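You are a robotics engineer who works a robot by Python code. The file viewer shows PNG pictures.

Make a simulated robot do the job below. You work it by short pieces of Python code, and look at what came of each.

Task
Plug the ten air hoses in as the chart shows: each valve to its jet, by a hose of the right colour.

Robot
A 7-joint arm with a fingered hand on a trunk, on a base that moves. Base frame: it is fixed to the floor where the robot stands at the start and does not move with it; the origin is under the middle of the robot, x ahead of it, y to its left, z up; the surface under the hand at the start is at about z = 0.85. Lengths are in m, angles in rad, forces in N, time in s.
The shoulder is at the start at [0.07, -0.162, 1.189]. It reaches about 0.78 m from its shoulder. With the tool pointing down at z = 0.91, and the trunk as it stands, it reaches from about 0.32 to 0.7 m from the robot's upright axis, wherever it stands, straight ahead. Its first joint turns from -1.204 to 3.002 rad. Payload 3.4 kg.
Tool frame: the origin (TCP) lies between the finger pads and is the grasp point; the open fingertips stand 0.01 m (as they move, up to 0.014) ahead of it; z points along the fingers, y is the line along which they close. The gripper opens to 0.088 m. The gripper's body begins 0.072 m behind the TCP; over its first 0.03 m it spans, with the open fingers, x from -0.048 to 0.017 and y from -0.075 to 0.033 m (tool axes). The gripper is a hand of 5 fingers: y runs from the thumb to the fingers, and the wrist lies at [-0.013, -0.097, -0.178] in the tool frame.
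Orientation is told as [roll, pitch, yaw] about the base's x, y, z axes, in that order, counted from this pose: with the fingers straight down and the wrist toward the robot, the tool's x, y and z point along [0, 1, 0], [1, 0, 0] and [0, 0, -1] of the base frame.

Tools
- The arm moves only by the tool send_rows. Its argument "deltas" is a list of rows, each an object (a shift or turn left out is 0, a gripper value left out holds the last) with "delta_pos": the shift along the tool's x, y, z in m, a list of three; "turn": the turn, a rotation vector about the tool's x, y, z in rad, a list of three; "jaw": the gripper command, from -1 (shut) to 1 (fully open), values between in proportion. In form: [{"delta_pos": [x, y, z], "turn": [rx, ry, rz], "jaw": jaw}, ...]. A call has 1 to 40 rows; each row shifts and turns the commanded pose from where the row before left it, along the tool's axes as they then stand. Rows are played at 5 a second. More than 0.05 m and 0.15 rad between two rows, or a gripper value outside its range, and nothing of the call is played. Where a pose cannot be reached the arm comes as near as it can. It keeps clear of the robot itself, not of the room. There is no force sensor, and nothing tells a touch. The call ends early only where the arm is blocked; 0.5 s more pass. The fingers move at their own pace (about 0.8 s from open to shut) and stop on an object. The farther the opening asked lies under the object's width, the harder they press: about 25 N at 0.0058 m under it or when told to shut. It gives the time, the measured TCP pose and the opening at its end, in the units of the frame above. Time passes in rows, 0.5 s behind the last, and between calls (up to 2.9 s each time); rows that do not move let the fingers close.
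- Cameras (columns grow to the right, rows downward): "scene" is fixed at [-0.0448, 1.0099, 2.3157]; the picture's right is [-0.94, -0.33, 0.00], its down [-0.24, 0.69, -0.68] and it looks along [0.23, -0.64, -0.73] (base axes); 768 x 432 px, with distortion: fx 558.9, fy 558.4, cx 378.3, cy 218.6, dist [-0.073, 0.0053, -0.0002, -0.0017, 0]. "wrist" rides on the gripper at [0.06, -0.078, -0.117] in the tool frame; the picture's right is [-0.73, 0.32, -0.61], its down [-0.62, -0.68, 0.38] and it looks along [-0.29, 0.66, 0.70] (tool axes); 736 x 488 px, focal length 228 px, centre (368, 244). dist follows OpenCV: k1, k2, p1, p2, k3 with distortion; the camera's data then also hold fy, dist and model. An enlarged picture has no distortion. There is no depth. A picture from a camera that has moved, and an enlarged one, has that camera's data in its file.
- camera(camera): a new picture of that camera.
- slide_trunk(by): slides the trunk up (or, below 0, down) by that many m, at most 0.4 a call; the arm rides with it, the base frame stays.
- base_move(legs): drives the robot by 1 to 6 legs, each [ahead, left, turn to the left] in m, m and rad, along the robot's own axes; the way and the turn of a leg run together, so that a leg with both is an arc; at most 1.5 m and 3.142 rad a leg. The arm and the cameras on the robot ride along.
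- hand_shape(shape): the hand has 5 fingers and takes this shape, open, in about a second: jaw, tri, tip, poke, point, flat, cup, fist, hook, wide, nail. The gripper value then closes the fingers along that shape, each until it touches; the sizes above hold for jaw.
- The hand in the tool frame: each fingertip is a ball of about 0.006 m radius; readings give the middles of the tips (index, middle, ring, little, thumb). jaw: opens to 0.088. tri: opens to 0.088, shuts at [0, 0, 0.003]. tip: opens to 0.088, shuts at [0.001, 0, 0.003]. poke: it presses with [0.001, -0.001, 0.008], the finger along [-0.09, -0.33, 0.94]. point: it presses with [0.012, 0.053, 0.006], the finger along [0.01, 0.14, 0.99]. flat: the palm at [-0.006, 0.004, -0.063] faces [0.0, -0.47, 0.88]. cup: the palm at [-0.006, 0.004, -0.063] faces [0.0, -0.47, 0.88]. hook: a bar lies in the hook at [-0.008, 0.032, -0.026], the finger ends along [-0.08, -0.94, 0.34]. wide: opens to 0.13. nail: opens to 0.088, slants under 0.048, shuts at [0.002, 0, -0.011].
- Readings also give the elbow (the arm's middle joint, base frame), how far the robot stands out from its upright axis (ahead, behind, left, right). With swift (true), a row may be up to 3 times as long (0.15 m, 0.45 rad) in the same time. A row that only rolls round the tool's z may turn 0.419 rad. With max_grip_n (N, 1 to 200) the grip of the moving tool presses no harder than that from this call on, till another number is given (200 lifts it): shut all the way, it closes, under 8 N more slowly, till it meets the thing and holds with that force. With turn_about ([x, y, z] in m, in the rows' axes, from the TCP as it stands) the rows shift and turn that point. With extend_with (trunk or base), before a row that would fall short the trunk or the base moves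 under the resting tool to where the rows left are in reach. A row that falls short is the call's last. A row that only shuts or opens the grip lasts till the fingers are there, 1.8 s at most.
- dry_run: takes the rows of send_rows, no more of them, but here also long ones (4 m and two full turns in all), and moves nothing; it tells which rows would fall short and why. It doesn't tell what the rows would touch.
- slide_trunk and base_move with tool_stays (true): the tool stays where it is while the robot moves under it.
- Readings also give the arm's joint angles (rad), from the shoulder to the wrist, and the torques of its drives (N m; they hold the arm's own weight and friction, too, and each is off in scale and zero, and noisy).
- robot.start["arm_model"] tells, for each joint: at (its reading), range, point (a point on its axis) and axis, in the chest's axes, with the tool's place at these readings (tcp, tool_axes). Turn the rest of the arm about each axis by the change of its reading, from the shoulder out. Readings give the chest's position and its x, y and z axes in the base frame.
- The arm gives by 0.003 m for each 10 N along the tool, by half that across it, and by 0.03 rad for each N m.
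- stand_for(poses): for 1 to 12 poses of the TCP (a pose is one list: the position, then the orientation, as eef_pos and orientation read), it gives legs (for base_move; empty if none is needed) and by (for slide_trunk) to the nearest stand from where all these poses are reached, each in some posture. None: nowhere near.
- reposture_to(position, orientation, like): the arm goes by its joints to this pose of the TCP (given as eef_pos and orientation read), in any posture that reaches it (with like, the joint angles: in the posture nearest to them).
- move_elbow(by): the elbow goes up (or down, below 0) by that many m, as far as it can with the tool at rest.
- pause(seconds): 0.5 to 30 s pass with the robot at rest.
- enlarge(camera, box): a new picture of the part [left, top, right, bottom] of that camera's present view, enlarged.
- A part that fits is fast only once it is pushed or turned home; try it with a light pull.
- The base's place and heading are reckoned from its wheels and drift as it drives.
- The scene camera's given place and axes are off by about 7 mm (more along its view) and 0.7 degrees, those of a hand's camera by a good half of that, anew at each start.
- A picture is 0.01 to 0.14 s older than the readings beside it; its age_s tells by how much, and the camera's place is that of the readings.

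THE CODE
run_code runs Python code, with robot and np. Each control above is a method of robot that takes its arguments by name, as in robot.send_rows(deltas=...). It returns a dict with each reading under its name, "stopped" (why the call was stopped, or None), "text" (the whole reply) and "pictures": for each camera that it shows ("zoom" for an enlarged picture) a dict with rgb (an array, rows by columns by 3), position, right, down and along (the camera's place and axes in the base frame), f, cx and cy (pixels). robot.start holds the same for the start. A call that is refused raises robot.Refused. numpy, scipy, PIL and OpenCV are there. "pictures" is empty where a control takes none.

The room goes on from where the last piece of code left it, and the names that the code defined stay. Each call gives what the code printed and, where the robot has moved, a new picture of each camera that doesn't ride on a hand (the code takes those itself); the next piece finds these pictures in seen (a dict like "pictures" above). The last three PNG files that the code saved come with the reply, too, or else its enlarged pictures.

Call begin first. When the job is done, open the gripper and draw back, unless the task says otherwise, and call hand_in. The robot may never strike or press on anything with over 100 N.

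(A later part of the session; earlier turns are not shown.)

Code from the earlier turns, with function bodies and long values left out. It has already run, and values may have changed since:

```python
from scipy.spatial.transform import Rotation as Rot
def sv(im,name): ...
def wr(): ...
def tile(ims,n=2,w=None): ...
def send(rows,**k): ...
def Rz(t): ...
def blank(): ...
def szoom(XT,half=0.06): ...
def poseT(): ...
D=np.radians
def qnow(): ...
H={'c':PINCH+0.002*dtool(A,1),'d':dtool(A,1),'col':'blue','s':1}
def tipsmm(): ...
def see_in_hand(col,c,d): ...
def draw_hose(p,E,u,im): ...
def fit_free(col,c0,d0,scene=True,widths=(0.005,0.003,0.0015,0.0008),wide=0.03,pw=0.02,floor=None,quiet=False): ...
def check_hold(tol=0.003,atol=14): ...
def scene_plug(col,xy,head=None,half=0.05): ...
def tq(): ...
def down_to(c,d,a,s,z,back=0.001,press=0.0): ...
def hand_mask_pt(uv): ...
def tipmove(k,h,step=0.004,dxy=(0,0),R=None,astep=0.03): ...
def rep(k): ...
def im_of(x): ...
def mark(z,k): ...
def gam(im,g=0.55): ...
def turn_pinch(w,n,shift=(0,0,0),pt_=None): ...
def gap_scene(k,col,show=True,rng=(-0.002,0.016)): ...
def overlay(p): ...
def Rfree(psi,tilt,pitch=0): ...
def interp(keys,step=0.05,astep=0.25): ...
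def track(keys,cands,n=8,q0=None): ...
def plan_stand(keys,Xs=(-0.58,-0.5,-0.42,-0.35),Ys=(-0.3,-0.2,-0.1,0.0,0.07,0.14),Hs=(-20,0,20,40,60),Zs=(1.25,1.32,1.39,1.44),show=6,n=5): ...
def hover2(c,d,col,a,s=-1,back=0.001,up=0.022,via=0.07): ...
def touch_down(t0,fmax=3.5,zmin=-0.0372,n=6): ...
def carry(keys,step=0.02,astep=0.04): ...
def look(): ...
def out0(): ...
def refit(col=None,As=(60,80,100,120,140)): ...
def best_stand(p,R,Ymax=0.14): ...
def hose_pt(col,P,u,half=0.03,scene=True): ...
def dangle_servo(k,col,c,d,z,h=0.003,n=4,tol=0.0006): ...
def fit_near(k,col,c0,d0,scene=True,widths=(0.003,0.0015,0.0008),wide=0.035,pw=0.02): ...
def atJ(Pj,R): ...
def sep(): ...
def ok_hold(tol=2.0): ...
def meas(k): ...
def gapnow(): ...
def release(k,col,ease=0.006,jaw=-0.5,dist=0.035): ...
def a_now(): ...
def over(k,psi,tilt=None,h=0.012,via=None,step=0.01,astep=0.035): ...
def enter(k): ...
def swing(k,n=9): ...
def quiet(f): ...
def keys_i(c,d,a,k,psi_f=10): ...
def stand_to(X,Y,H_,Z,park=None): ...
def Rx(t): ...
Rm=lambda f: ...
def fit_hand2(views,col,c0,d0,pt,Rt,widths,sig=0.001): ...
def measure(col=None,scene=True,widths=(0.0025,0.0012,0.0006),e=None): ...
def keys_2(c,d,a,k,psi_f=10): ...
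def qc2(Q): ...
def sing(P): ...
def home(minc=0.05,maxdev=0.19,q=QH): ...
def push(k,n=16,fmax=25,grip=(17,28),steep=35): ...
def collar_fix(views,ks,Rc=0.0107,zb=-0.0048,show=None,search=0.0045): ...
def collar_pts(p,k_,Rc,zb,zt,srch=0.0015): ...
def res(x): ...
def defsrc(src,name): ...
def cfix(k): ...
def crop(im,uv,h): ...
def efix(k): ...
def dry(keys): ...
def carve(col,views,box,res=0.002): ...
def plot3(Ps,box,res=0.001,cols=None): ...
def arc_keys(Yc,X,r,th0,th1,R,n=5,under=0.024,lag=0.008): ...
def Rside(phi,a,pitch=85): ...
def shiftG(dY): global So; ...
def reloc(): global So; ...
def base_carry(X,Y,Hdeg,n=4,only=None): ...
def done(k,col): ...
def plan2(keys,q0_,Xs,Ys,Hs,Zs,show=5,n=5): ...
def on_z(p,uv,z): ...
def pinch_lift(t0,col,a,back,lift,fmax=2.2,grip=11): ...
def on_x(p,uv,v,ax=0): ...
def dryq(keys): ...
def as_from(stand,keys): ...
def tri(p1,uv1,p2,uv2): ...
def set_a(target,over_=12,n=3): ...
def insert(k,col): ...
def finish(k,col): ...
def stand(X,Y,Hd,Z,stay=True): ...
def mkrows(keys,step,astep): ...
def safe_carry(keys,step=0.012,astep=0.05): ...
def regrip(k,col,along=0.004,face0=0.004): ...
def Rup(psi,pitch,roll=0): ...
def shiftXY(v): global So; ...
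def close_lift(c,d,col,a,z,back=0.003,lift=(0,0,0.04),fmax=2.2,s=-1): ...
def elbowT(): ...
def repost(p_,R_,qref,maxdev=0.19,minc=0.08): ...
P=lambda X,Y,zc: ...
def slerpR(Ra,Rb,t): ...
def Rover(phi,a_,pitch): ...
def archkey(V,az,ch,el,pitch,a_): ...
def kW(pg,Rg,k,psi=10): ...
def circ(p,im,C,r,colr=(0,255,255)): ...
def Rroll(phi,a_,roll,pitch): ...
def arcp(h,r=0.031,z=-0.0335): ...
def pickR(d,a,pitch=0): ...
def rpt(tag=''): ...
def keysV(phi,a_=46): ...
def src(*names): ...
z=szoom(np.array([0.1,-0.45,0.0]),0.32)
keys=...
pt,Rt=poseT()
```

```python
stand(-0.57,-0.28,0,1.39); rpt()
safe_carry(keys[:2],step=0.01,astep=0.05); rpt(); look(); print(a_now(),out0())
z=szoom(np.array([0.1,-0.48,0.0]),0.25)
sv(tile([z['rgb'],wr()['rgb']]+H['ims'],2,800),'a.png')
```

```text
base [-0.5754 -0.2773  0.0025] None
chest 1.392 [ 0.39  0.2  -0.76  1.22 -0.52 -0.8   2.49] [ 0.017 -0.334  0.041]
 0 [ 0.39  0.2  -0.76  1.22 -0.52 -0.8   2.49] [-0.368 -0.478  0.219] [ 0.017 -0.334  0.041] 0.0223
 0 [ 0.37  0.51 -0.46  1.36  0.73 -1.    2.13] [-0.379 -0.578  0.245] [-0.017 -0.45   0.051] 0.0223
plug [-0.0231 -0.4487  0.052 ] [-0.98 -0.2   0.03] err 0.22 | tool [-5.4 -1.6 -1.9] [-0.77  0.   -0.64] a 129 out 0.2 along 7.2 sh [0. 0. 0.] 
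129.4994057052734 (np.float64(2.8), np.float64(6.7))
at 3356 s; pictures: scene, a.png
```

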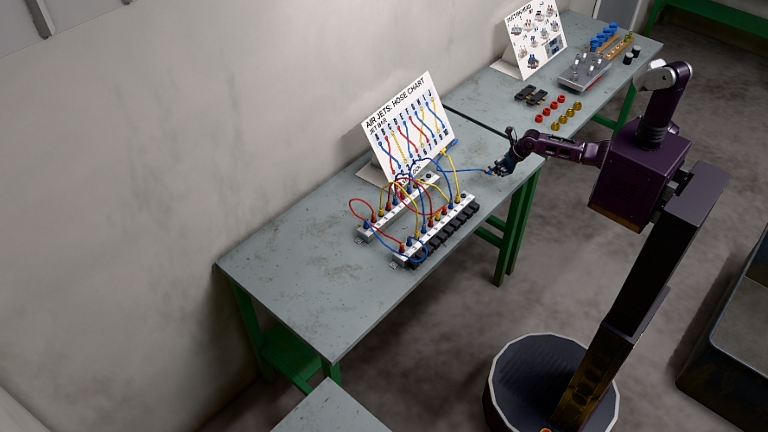

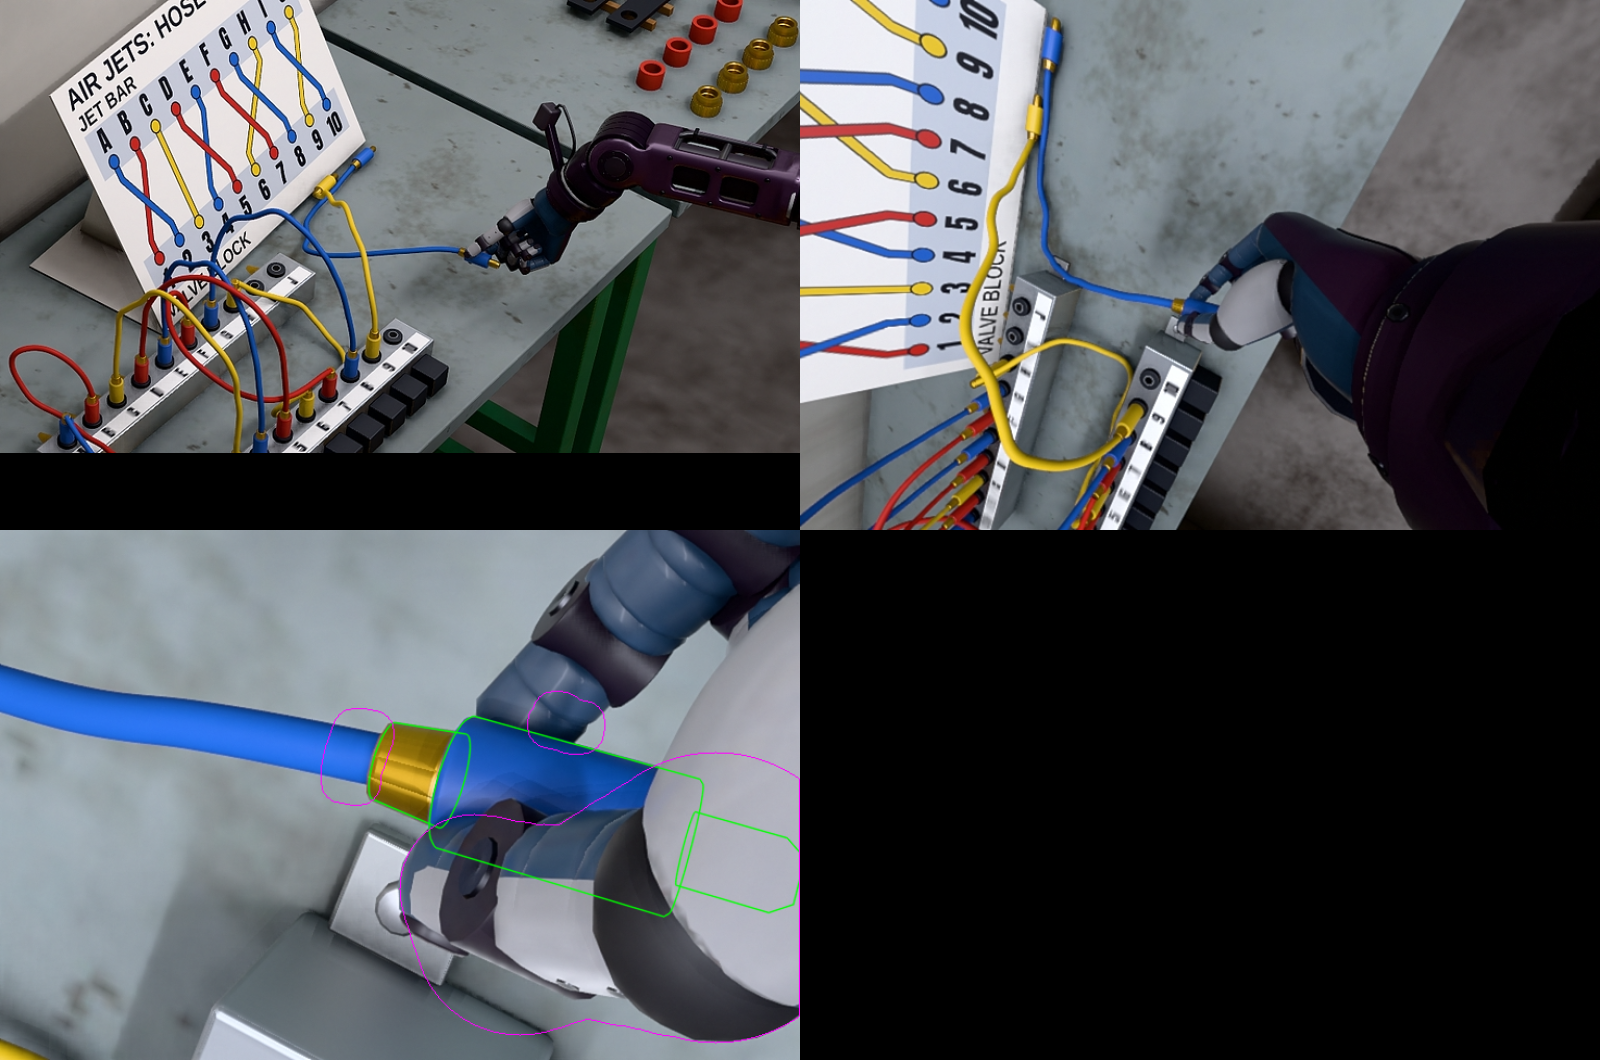

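```python
safe_carry(keys[2:],step=0.01,astep=0.05); rpt(); look(); print(a_now(),out0())
z=szoom(np.array([0.1,-0.48,0.0]),0.25)
sv(tile([z['rgb'],wr()['rgb']]+H['ims'],2,800),'a.png')
```

```text
0 [ 0.32  0.71 -0.33  1.24  1.7  -1.25  1.68] [-0.402 -0.631  0.273] [-0.082 -0.481  0.118] 0.0213
plug [-0.0882 -0.4829  0.1214] [-0.94 -0.35  0.02] err 0.17 | tool [-5.5 -1.6 -1.8] [-0.79  0.01 -0.61] a 128 out 0.2 along 7.2 sh [0. 0. 0.] 
127.5520472591098 (np.float64(2.6), np.float64(6.7))
at 3360 s; pictures: scene, a.png
```

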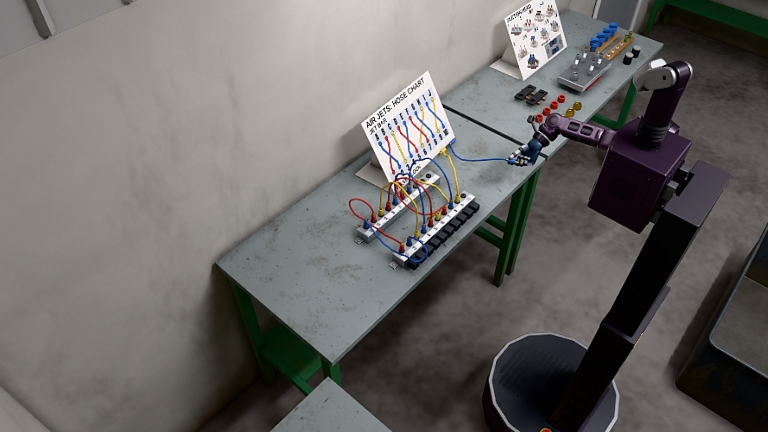

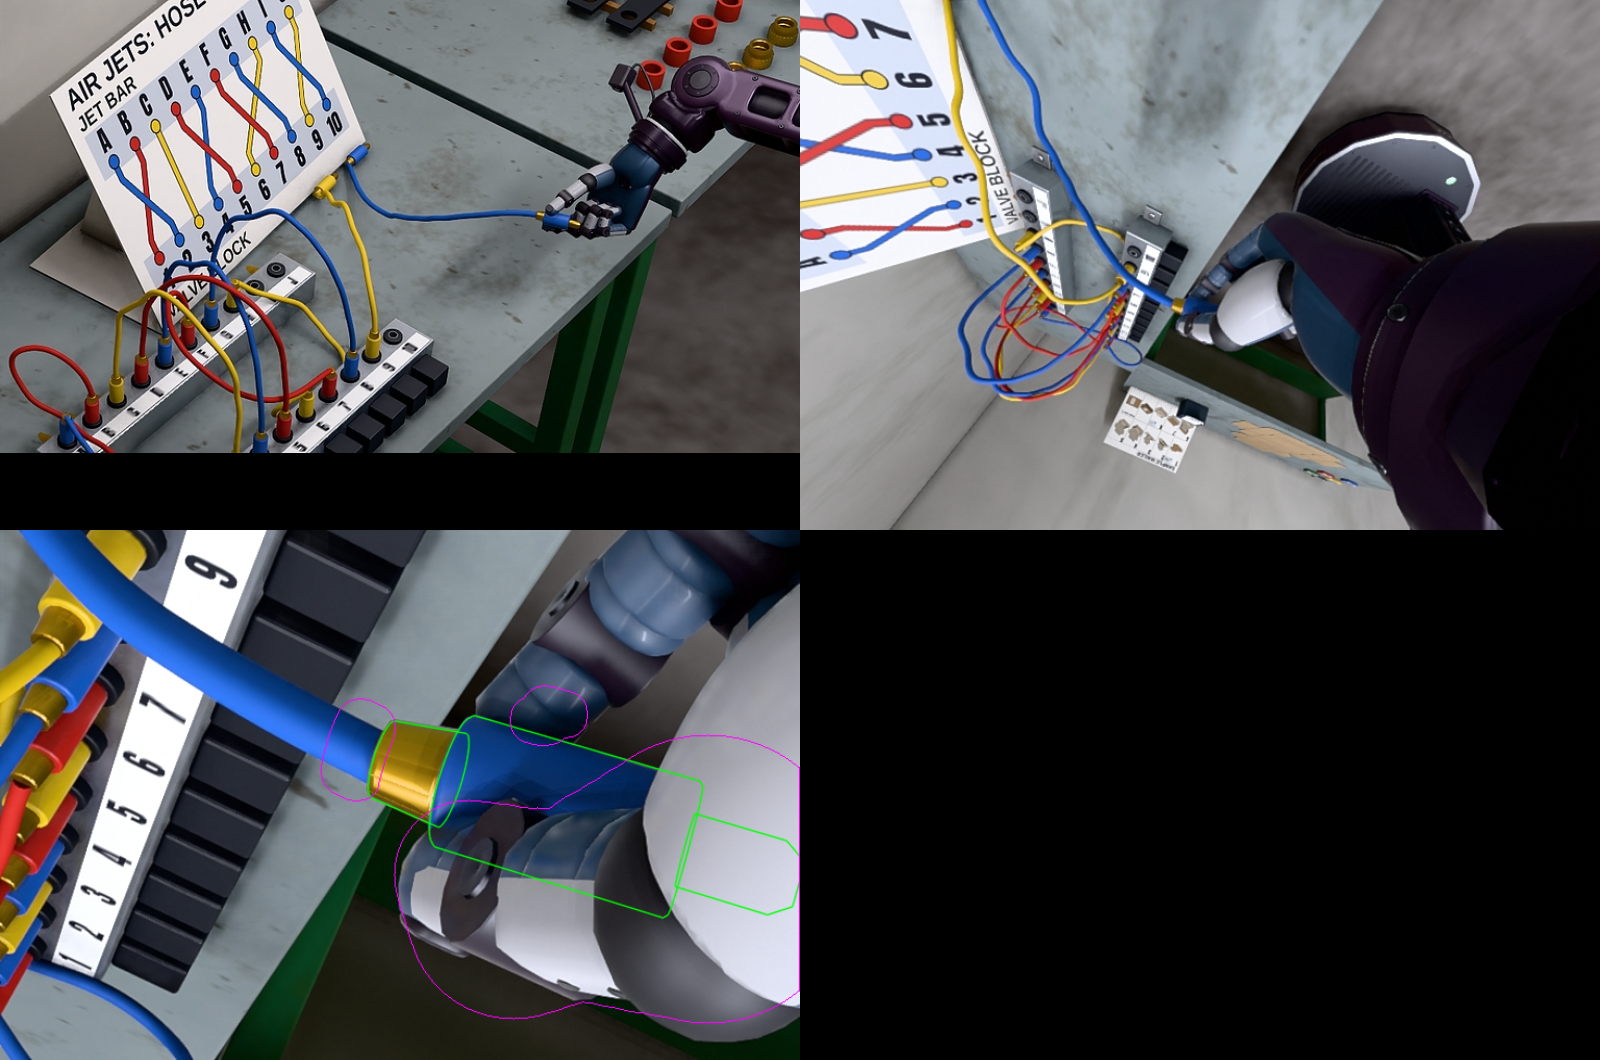

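```python
pt,Rt=poseT(); Rh=Rside(-85,22,88); print(Rh.round(2),Rt.round(2))
keys=[([-0.05,-0.52,0.22],Rh),([0.02,-0.57,0.33],Rh),([0.05,-0.6,0.44],Rh),([0.0,-0.68,0.44],Rh),([0.0,-0.66,0.33],Rh),([0.0,-0.52,0.25],Rh),([0.0,-0.40,0.12],Rh),([0.0,-0.35,0.06],Rh)]
b,Q=plan2([(pt,Rt)]+keys,qnow(),(-0.62,-0.57,-0.52),(-0.42,-0.35,-0.28,-0.2),(-10,0,10),(1.34,1.39,1.42))
dry(keys)
blank()
```

```text
[[ 0.96  0.    0.29]
 [-0.29 -0.03  0.96]
 [ 0.01 -1.   -0.03]] [[ 0.95 -0.04  0.3 ]
 [-0.3   0.01  0.95]
 [-0.04 -1.    0.  ]]
[-0.52 -0.42] -10 1.42 score 2.85 worst 1.99 [ 0.3   0.42 -0.61  1.48  1.37 -1.06  1.95] [ 0.73  0.03 -1.26  0.69  1.87 -0.63  1.65]
[-0.52 -0.42] -10 1.39 score 3.32 worst 2.36 [ 0.31  0.46 -0.61  1.59  1.36 -1.08  2.06] [ 0.77  0.13 -1.34  0.92  1.78 -0.59  1.89]
[-0.52 -0.42] 0 1.42 score 3.45 worst 2.52 [ 0.15  0.57 -0.47  1.59  1.43 -0.97  1.98] [ 0.67  0.28 -1.22  0.95  1.81 -0.54  1.82]
[-0.57 -0.42] 0 1.42 score 3.71 worst 2.62 [ 0.31  0.5  -0.5   1.37  1.47 -1.03  1.91] [ 0.78  0.03 -1.02  0.38  1.95 -0.75  1.43]
[-0.52 -0.42] 0 1.39 score 4.05 worst 2.96 [ 0.16  0.62 -0.47  1.7   1.41 -1.    2.09] [ 0.72  0.36 -1.28  1.12  1.7  -0.51  2.04]
11 rows would fall short: row 4, 5, 6 (row 4: joint 5, 6 at its end (1 is at the shoulder); short by 0.069 m and 0.0 rad; another posture of the arm reaches the last pose; with extend_with the robot looks for a place from which the rows are in reach)
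fingertips at the last pose, as now bent (base frame): [[0.131, -0.464, 0.948], [0.089, -0.497, 0.961], [0.075, -0.491, 0.963], [0.065, -0.487, 0.964], [0.13, -0.462, 0.969]]
at 3360 s; pictures: scene, n.png
```

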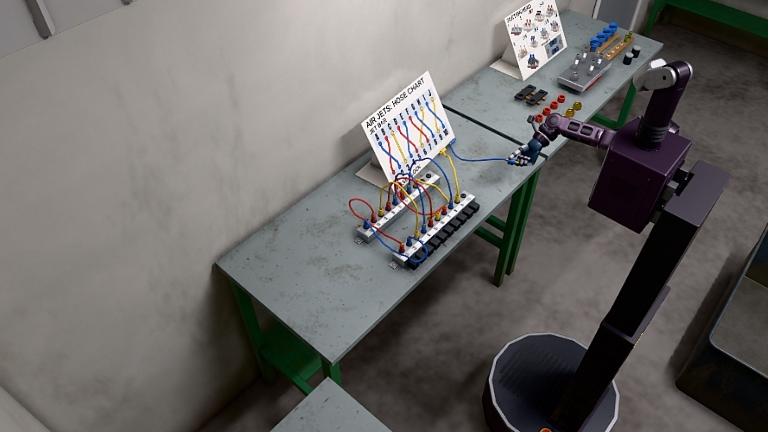

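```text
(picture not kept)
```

```python
def Rg(az,el,tw=0):
    "hand on its side (y down), fingers toward azimuth az, dipped by el; tw twists about the fingers"
    R=np.array([[0,0,1.],[-1,0,0],[0,-1,0]])
    return Rz(D(az))@Rot.from_rotvec([0,D(el),0]).as_matrix()@R@Rz(D(tw))
print(Rg(73,2).round(2))
for az,el,tw in [(45,0,0),(45,20,0),(30,0,0),(55,20,0),(45,0,-20),(45,0,20),(45,-20,0)]:
    Rm=Rg(az,el,tw)
    keys=[([-0.05,-0.52,0.22],Rm),([0.02,-0.57,0.33],Rm),([0.05,-0.6,0.44],Rm),([0.0,-0.66,0.44],Rm),([0.0,-0.65,0.33],Rm),([0.0,-0.52,0.25],Rg(65,5)),([0.0,-0.42,0.14],Rh)]
    print(az,el,tw); b,Q=plan2([(pt,Rt)]+keys,qnow(),(-0.62,-0.575,-0.52),(-0.42,-0.35,-0.277),(-10,0,10),(1.39,1.44),show=2)
blank()
```

```text
[[ 0.96 -0.01  0.29]
 [-0.29 -0.03  0.96]
 [ 0.   -1.   -0.03]]
45 0 0
[-0.57 -0.35] -10 1.44 score 2.00 worst 1.28 [ 0.5   0.37 -0.55  1.    1.54 -1.17  1.61] [ 0.91  0.22 -1.21  0.59  2.06 -0.93  1.49]
[-0.57 -0.35] -10 1.39 score 2.15 worst 1.27 [ 0.49  0.45 -0.55  1.24  1.52 -1.21  1.81] [ 0.99  0.37 -1.34  0.92  2.07 -0.84  1.73]
45 20 0
[-0.52 -0.28] -10 1.44 score 3.81 worst 2.47 [ 0.36  0.55 -0.45  1.13  1.63 -1.25  1.54] [ 0.83  0.55 -1.27  0.97  2.14 -0.87  1.52]
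[-0.57 -0.35] -10 1.44 score 4.13 worst 2.74 [ 0.5   0.37 -0.55  1.    1.54 -1.17  1.61] [ 0.92  0.22 -1.26  0.59  2.12 -0.91  1.48]
30 0 0
[-0.52 -0.28] -10 1.44 score 3.99 worst 2.63 [ 0.36  0.55 -0.45  1.13  1.63 -1.25  1.54] [ 0.81  0.54 -1.22  0.97  2.09 -0.89  1.54]
[-0.57 -0.28] 0 1.44 score 4.64 worst 3.25 [ 0.39  0.6  -0.35  0.94  1.7  -1.26  1.46] [ 0.83  0.57 -1.13  0.71  2.19 -0.98  1.41]
55 20 0
[-0.57 -0.35] -10 1.44 score 3.17 worst 2.06 [ 0.5   0.37 -0.55  1.    1.54 -1.17  1.61] [ 0.91  0.22 -1.22  0.59  2.08 -0.92  1.49]
[-0.52 -0.35] -10 1.44 score 3.24 worst 2.09 [ 0.31  0.48 -0.52  1.31  1.52 -1.13  1.72] [ 0.83  0.47 -1.33  1.09  2.   -0.73  1.72]
45 0 -20
[-0.57 -0.35] -10 1.44 score 1.92 worst 1.28 [ 0.5   0.37 -0.55  1.    1.54 -1.17  1.61] [ 0.92  0.22 -1.25  0.59  2.11 -0.92  1.48]
[-0.52 -0.35] -10 1.44 score 1.98 worst 1.19 [ 0.31  0.48 -0.52  1.31  1.52 -1.13  1.72] [ 0.82  0.47 -1.31  1.09  1.99 -0.73  1.73]
45 0 20
[-0.52 -0.35] -10 1.44 score 2.45 worst 1.55 [ 0.31  0.48 -0.52  1.31  1.52 -1.13  1.72] [ 0.83  0.47 -1.33  1.09  2.01 -0.72  1.72]
[-0.57 -0.35] -10 1.44 score 2.46 worst 1.53 [ 0.5   0.37 -0.55  1.    1.54 -1.17  1.61] [ 0.91  0.22 -1.23  0.59  2.09 -0.92  1.49]
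45 -20 0
[-0.62 -0.42] 0 1.39 score 1.35 worst 0.82 [ 0.48  0.46 -0.52  1.23  1.48 -1.09  1.91] [ 0.97  0.35 -1.23  0.8   2.01 -0.82  1.78]
[-0.52 -0.35] -10 1.44 score 1.44 worst 0.92 [ 0.31  0.48 -0.52  1.31  1.52 -1.13  1.72] [ 0.82  0.47 -1.31  1.09  1.99 -0.73  1.73]
at 3360 s; pictures: n.png
```

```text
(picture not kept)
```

```python
stand(-0.55,-0.37,-10,1.43); rpt()
Rm=Rg(45,-10,-10)
keys=[([-0.05,-0.52,0.22],Rm),([0.02,-0.56,0.33],Rm),([0.04,-0.58,0.44],Rm)]
safe_carry(keys,step=0.015,astep=0.05); rpt(); look(); print(a_now(),out0())
z=szoom(np.array([0.1,-0.58,0.15]),0.33)
sv(tile([z['rgb'],wr()['rgb']]+H['ims'],2,800),'a.png')
```

```text
base [-0.5471 -0.3694 -0.1815] None
chest 1.430 [ 0.39  0.43 -0.56  1.27  1.47 -1.13  1.79] [-0.084 -0.484  0.118]
 -10 [ 0.39  0.43 -0.56  1.27  1.47 -1.13  1.79] [-0.4   -0.68   0.278] [-0.084 -0.484  0.118] 0.0213
 -10 [ 0.76  0.53 -0.31  1.7   1.2  -1.19  2.59] [-0.335 -0.726  0.355] [ 0.039 -0.581  0.44 ] 0.0225
plug [ 0.0338 -0.5783  0.441 ] [-0.96  0.21 -0.21] err 0.25 | tool [-6.4 -1.2 -0.1] [-0.83 -0.04 -0.56] a 124 out 1.6 along 7.0 sh [0. 0. 0.] 
123.90241983260556 (np.float64(3.5), np.float64(6.8))
at 3375 s; pictures: scene, a.png
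```

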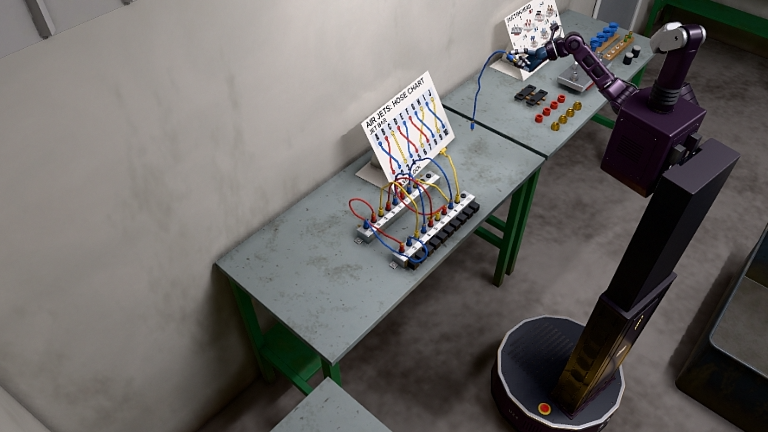

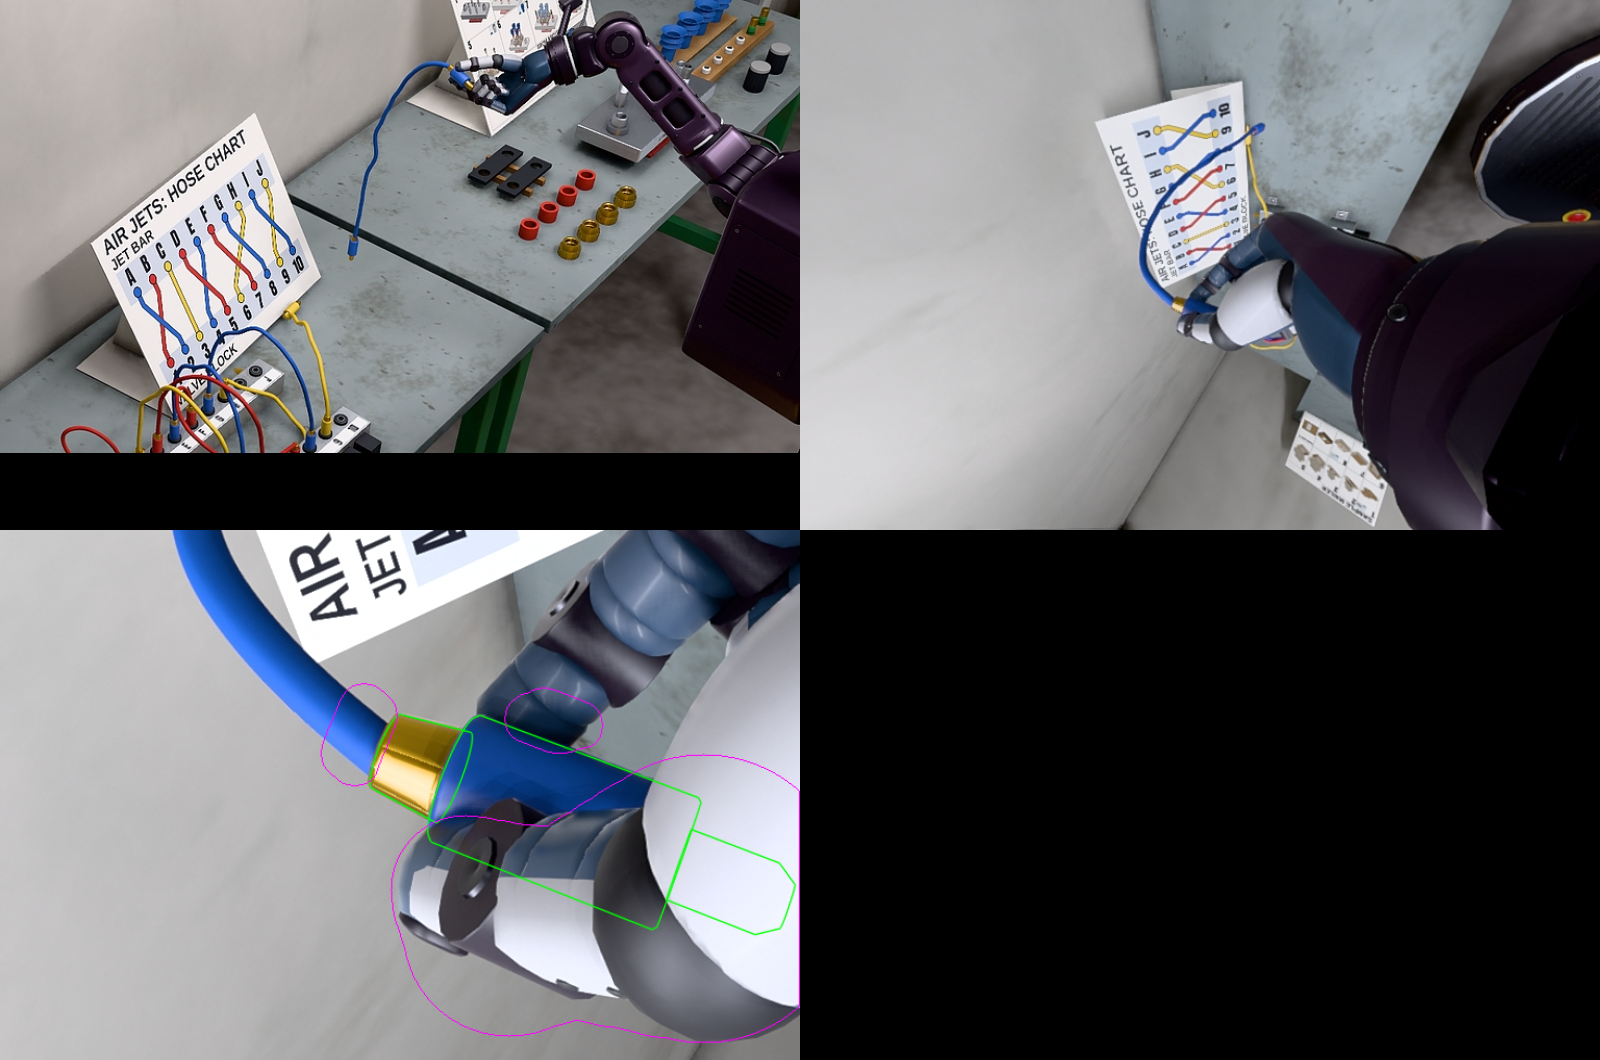

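```python
pt,Rt=poseT()
for el,tw in [(-15,5),(-20,12)]:
    R_=Rg(45,el,tw); up=-R_[:,1]; print('downhill az %.0f tilt %.0f'%(np.degrees(np.arctan2(up[1],up[0])),np.degrees(np.arccos(up[2]))))
    safe_carry([([0.04,-0.57,0.43],R_)],step=0.01,astep=0.035); look(); print(a_now(),out0(),sep())
rpt()
z=szoom(np.array([0.1,-0.58,0.15]),0.33)
sv(tile([z['rgb'],wr()['rgb']]+H['ims'],2,800),'a.png')
```

```text
downhill az -116 tilt 16
plug [ 0.0355 -0.5658  0.433 ] [-0.94  0.34 -0.09] err 0.29 | tool [-6.4 -0.4  1.4] [-0.9   0.06 -0.43] a 115 out 1.8 along 6.5 sh [0. 0. 0.] 
115.32507802337848 (np.float64(2.5), np.float64(6.5)) 0.021120132575341472
downhill az -103 tilt 23
plug [ 0.0388 -0.5666  0.4301] [-0.95  0.32 -0.01] err 0.26 | tool [-6.4 -0.5  1.3] [-0.9   0.05 -0.42] a 115 out 1.7 along 6.5 sh [0. 0. 0.] 
115.1189455169757 (np.float64(2.5), np.float64(6.6)) 0.021120132575341472
 -10 [ 0.72  0.44 -0.21  1.51  1.5  -1.21  2.56] [-0.328 -0.7    0.343] [ 0.042 -0.57   0.429] 0.0211
at 3383 s; pictures: scene, a.png
```

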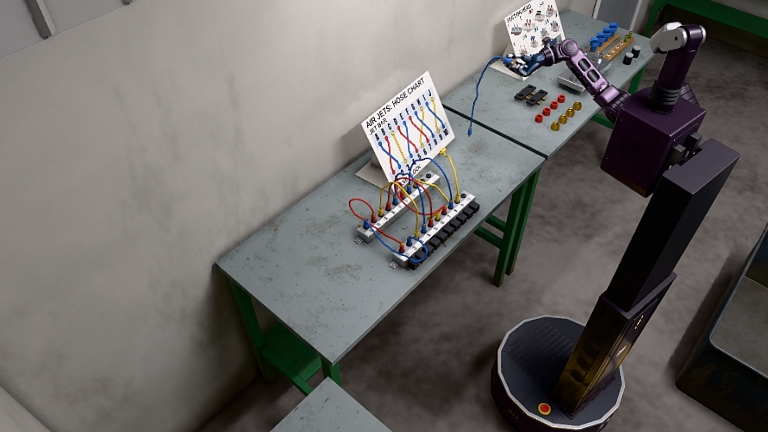

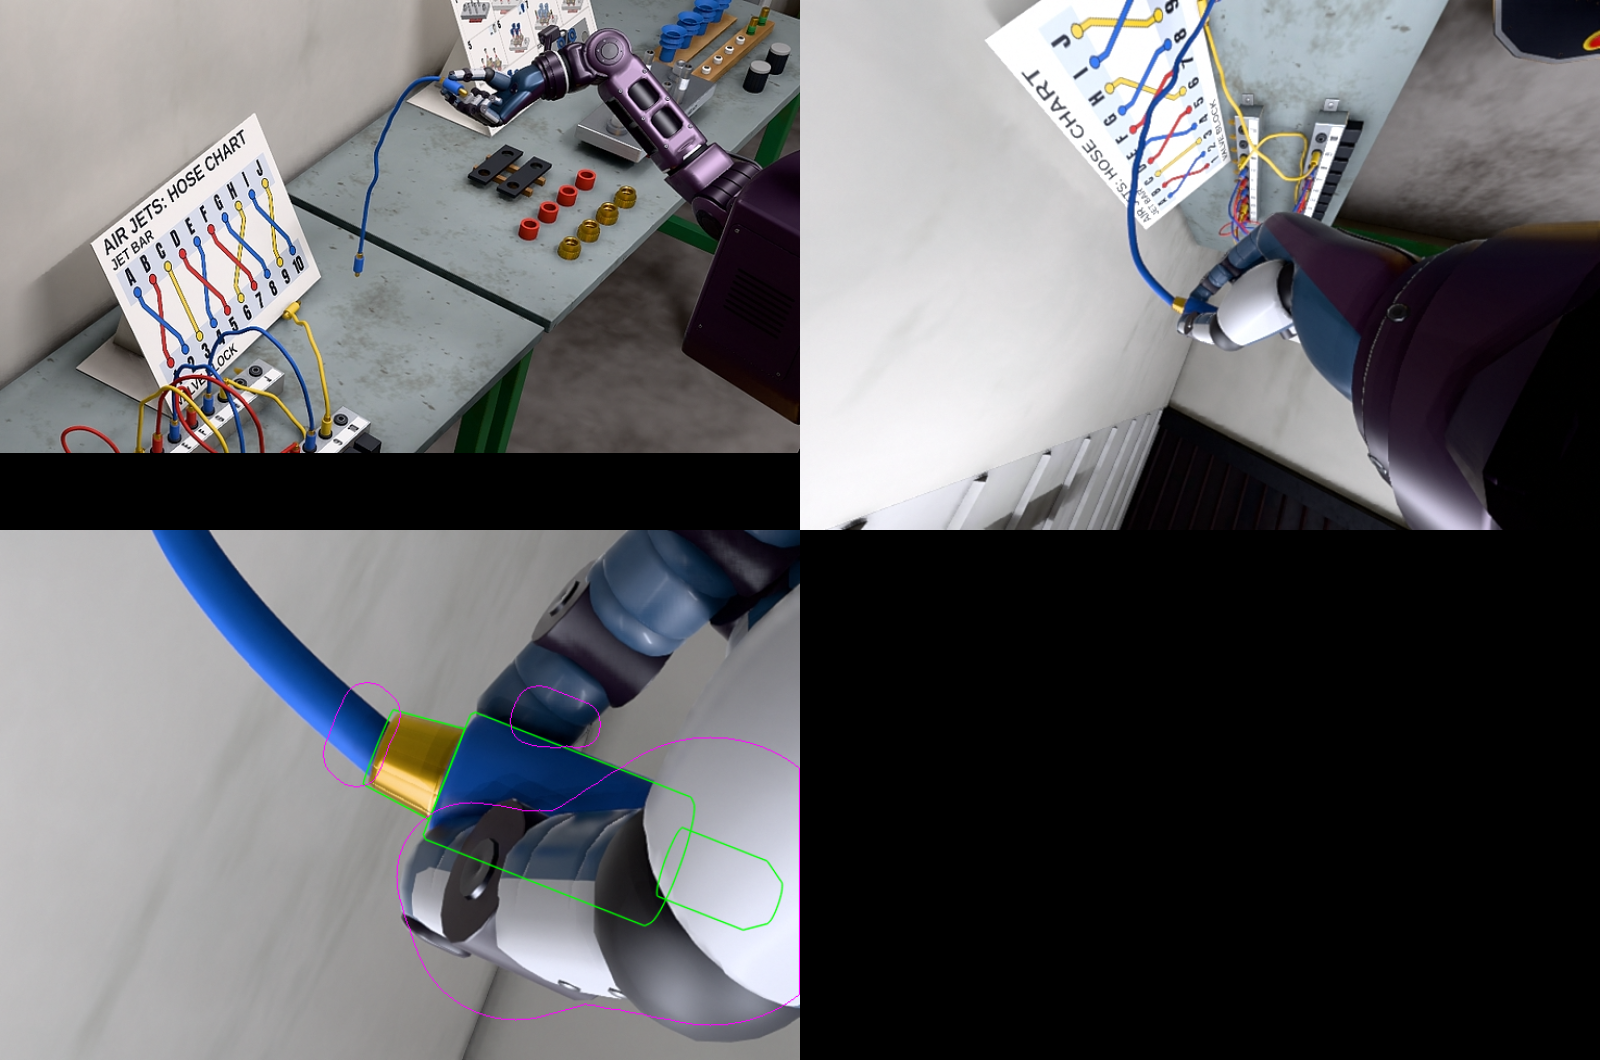

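```python
for el,tw in [(-28,22),(-34,32)]:
    R_=Rg(45,el,tw); up=-R_[:,1]; print('downhill az %.0f tilt %.0f'%(np.degrees(np.arctan2(up[1],up[0])),np.degrees(np.arccos(up[2]))))
    safe_carry([([0.04,-0.56,0.44],R_)],step=0.01,astep=0.035); look(); print(a_now(),out0(),sep())
    if a_now()<80: break
rpt()
z=szoom(np.array([0.1,-0.58,0.15]),0.33)
sv(tile([z['rgb'],wr()['rgb']]+H['ims'],2,800),'a.png')
```

```text
downhill az -94 tilt 35
plug [ 0.0344 -0.5572  0.4445] [-0.97  0.24  0.08] err 0.22 | tool [-6.4 -0.6  1.2] [-0.91  0.04 -0.42] a 115 out 1.6 along 6.6 sh [0. 0. 0.] 
114.59521905087472 (np.float64(2.6), np.float64(6.7)) 0.021120132575341472
downhill az -87 tilt 45
plug [ 0.0362 -0.5581  0.4423] [-0.98  0.14  0.15] err 0.20 | tool [-6.4 -0.8  1. ] [-0.91  0.03 -0.41] a 114 out 1.4 along 6.7 sh [0. 0. 0.] 
114.27784693929785 (np.float64(2.7), np.float64(6.8)) 0.021120132575341472
 -10 [ 0.73  0.38 -0.2   1.3   1.9  -1.22  2.44] [-0.318 -0.69   0.335] [ 0.041 -0.559  0.439] 0.0211
at 3387 s; pictures: scene, a.png
```

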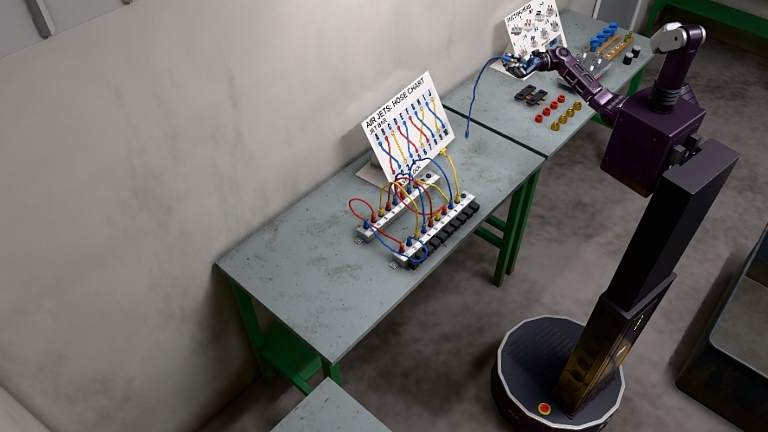

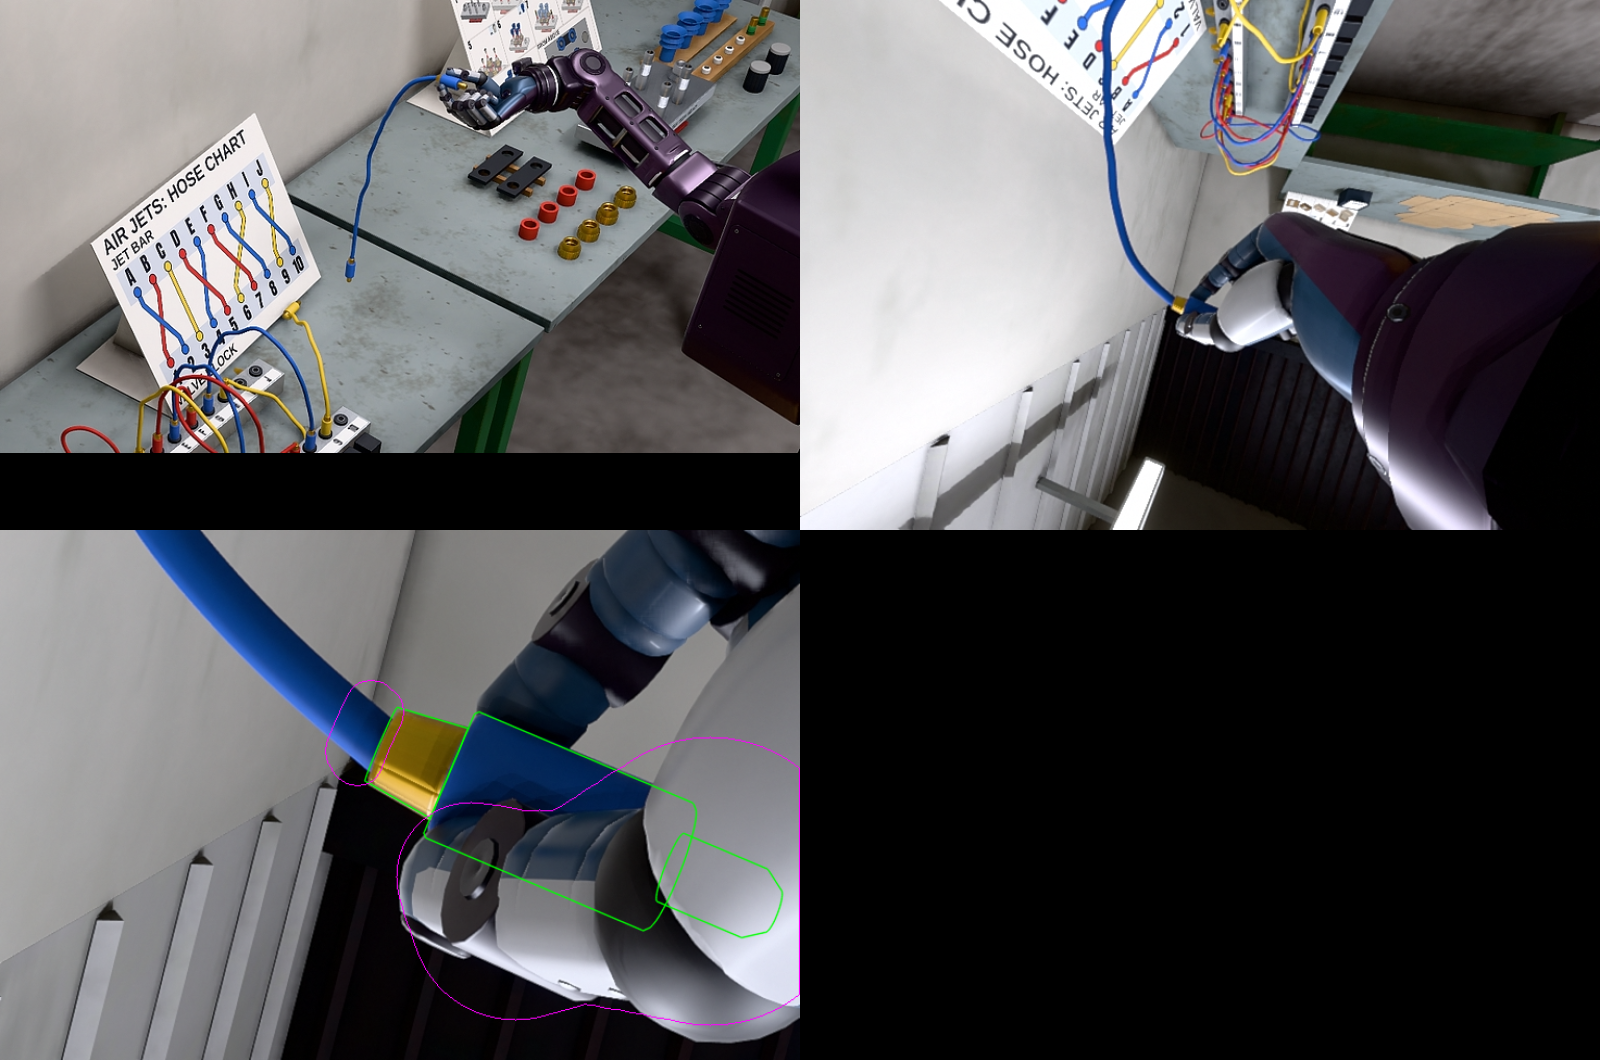

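```python
print(tipsmm())
safe_carry([([0.06,-0.56,0.41],Rg(45,-34,28))],step=0.008,astep=0.035)
send([{'jaw':-1},{}],max_grip_n=11); print(tipsmm()); look(); print(a_now(),out0(),sep())
z=szoom(np.array([0.1,-0.58,0.15]),0.33)
sv(tile([z['rgb'],wr()['rgb']]+H['ims'],2,800),'a.png')
```

```text
[[0.7, 9.3, 3.1], [-6.3, -2.1, -50.1], [-0.2, -11.8, 2.9]]
[[0.7, 9.3, 3.1], [-6.3, -2.1, -50.1], [0.8, -11.6, 3.3]]
plug [ 0.0562 -0.5573  0.4131] [-0.97  0.17  0.15] err 0.21 | tool [-6.5 -0.6  1.5] [-0.92 -0.02 -0.39] a 113 out 1.8 along 6.7 sh [0. 0. 0.] 
112.68478108221385 (np.float64(2.8), np.float64(6.7)) 0.020901196138020425
at 3390 s; pictures: scene, a.png
```

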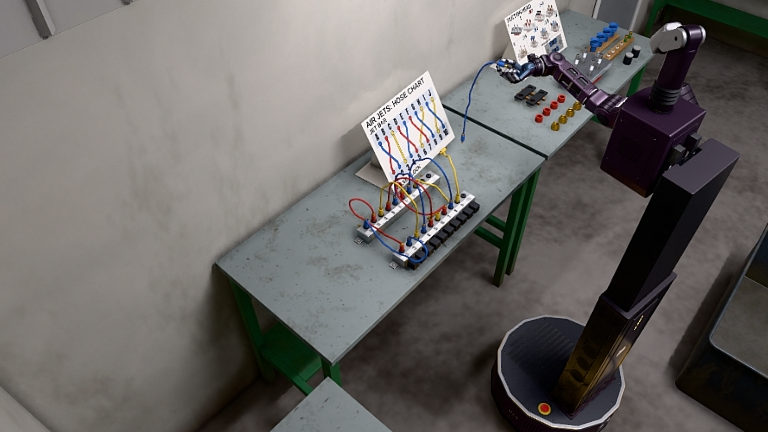

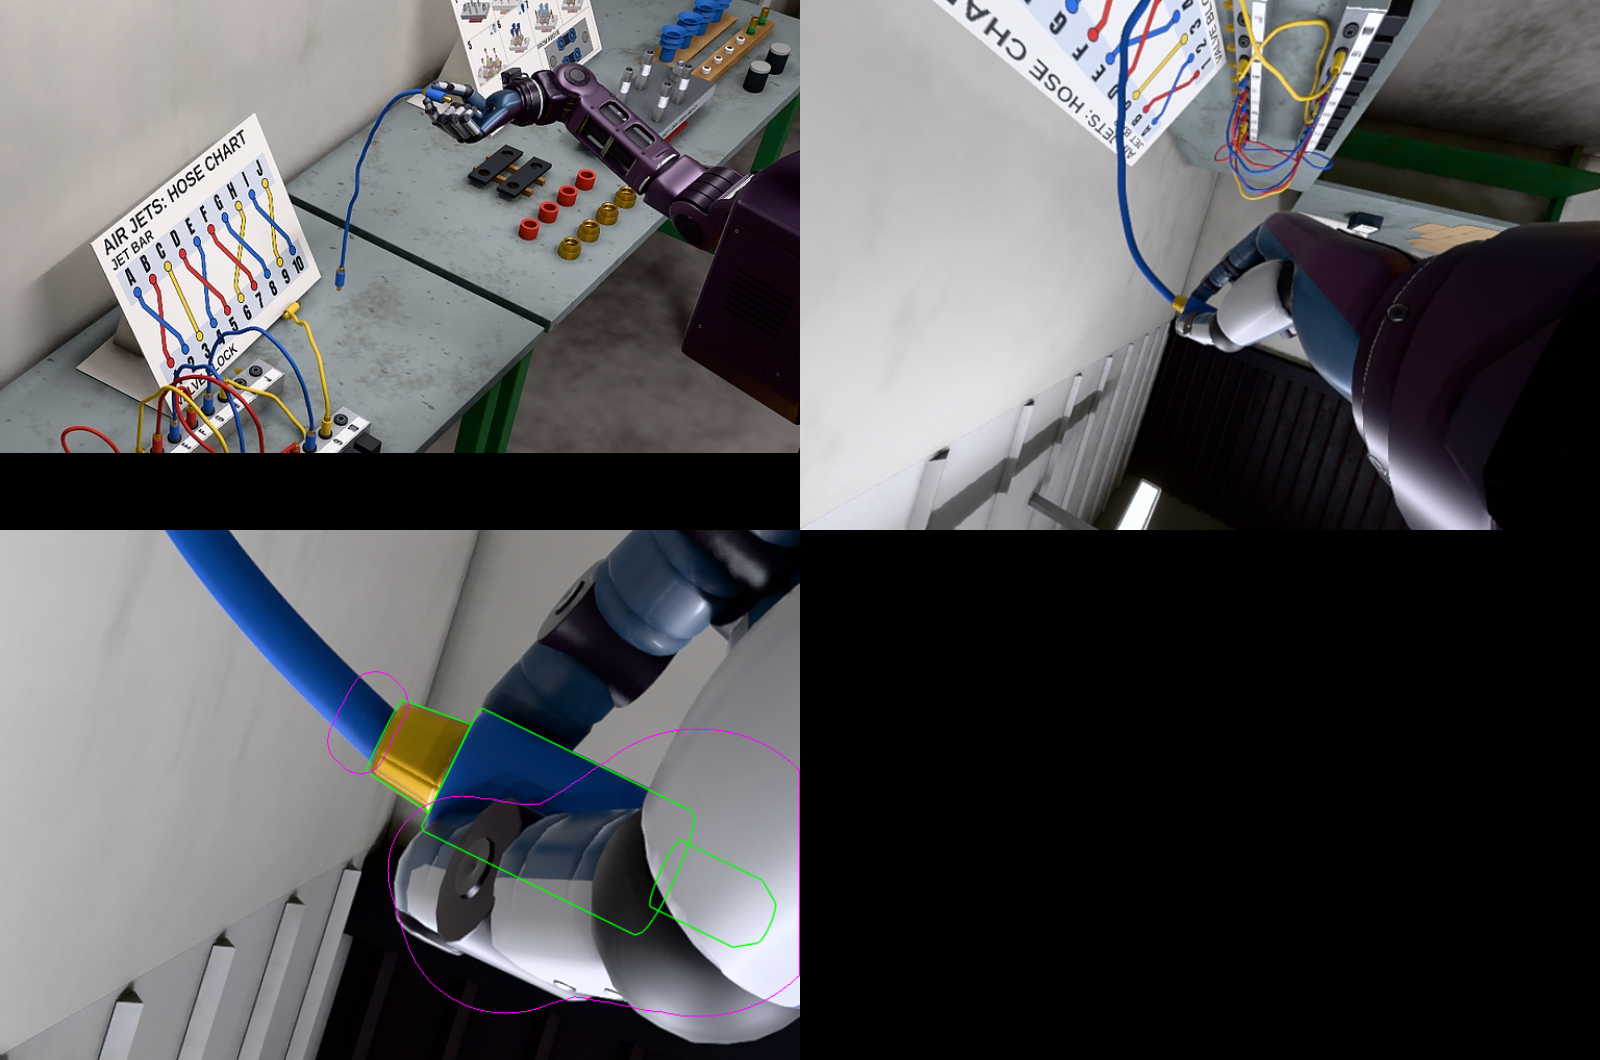

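```python
safe_carry([([0.06,-0.56,0.40],Rg(45,-42,16))],step=0.008,astep=0.035)
look(); print(a_now(),out0(),sep())
for g_ in (8.5,7):
    send([{'jaw':-1},{},{}],max_grip_n=g_); print(g_,tipsmm()); look(); print(a_now(),out0(),sep())
    if a_now()<80 or sep()<0.019: break
z=szoom(np.array([0.1,-0.58,0.15]),0.33)
sv(tile([z['rgb'],wr()['rgb']]+H['ims'],2,800),'a.png')
```

```text
plug [ 0.0558 -0.5589  0.4034] [-0.96  0.29 -0.06] err 0.34 | tool [-7.1 -0.6  1.6] [-0.92 -0.02 -0.4 ] a 113 out 2.1 along 7.1 sh [0. 0. 0.] 
113.30219450022102 (np.float64(3.0), np.float64(7.2)) 0.022727516362330485
8.5 [[0.7, 9.3, 3.1], [-6.3, -2.1, -50.1], [-1.4, -12.5, 3.5]]
plug [ 0.0558 -0.556   0.4038] [-0.98  0.17 -0.09] err 0.35 | tool [-8.9  1.   3.2] [-0.87 -0.08 -0.49] a 120 out 5.2 along 7.5 sh [0. 0. 0.] 
119.53081866196179 (np.float64(3.6), np.float64(7.7)) 0.021904565734111234
7 [[0.4, 10.2, 3.1], [-6.3, -2.1, -50.1], [-1.4, -12.5, 3.5]]
plug [ 0.0561 -0.5569  0.4036] [-0.95  0.3  -0.07] err 0.37 | tool [-8.   0.6  2.7] [-0.92 -0.01 -0.4 ] a 113 out 3.5 along 7.5 sh [0. 0. 0.] 
113.39868563011538 (np.float64(2.5), np.float64(7.5)) 0.022774766738651794
at 3396 s; pictures: scene, a.png
```

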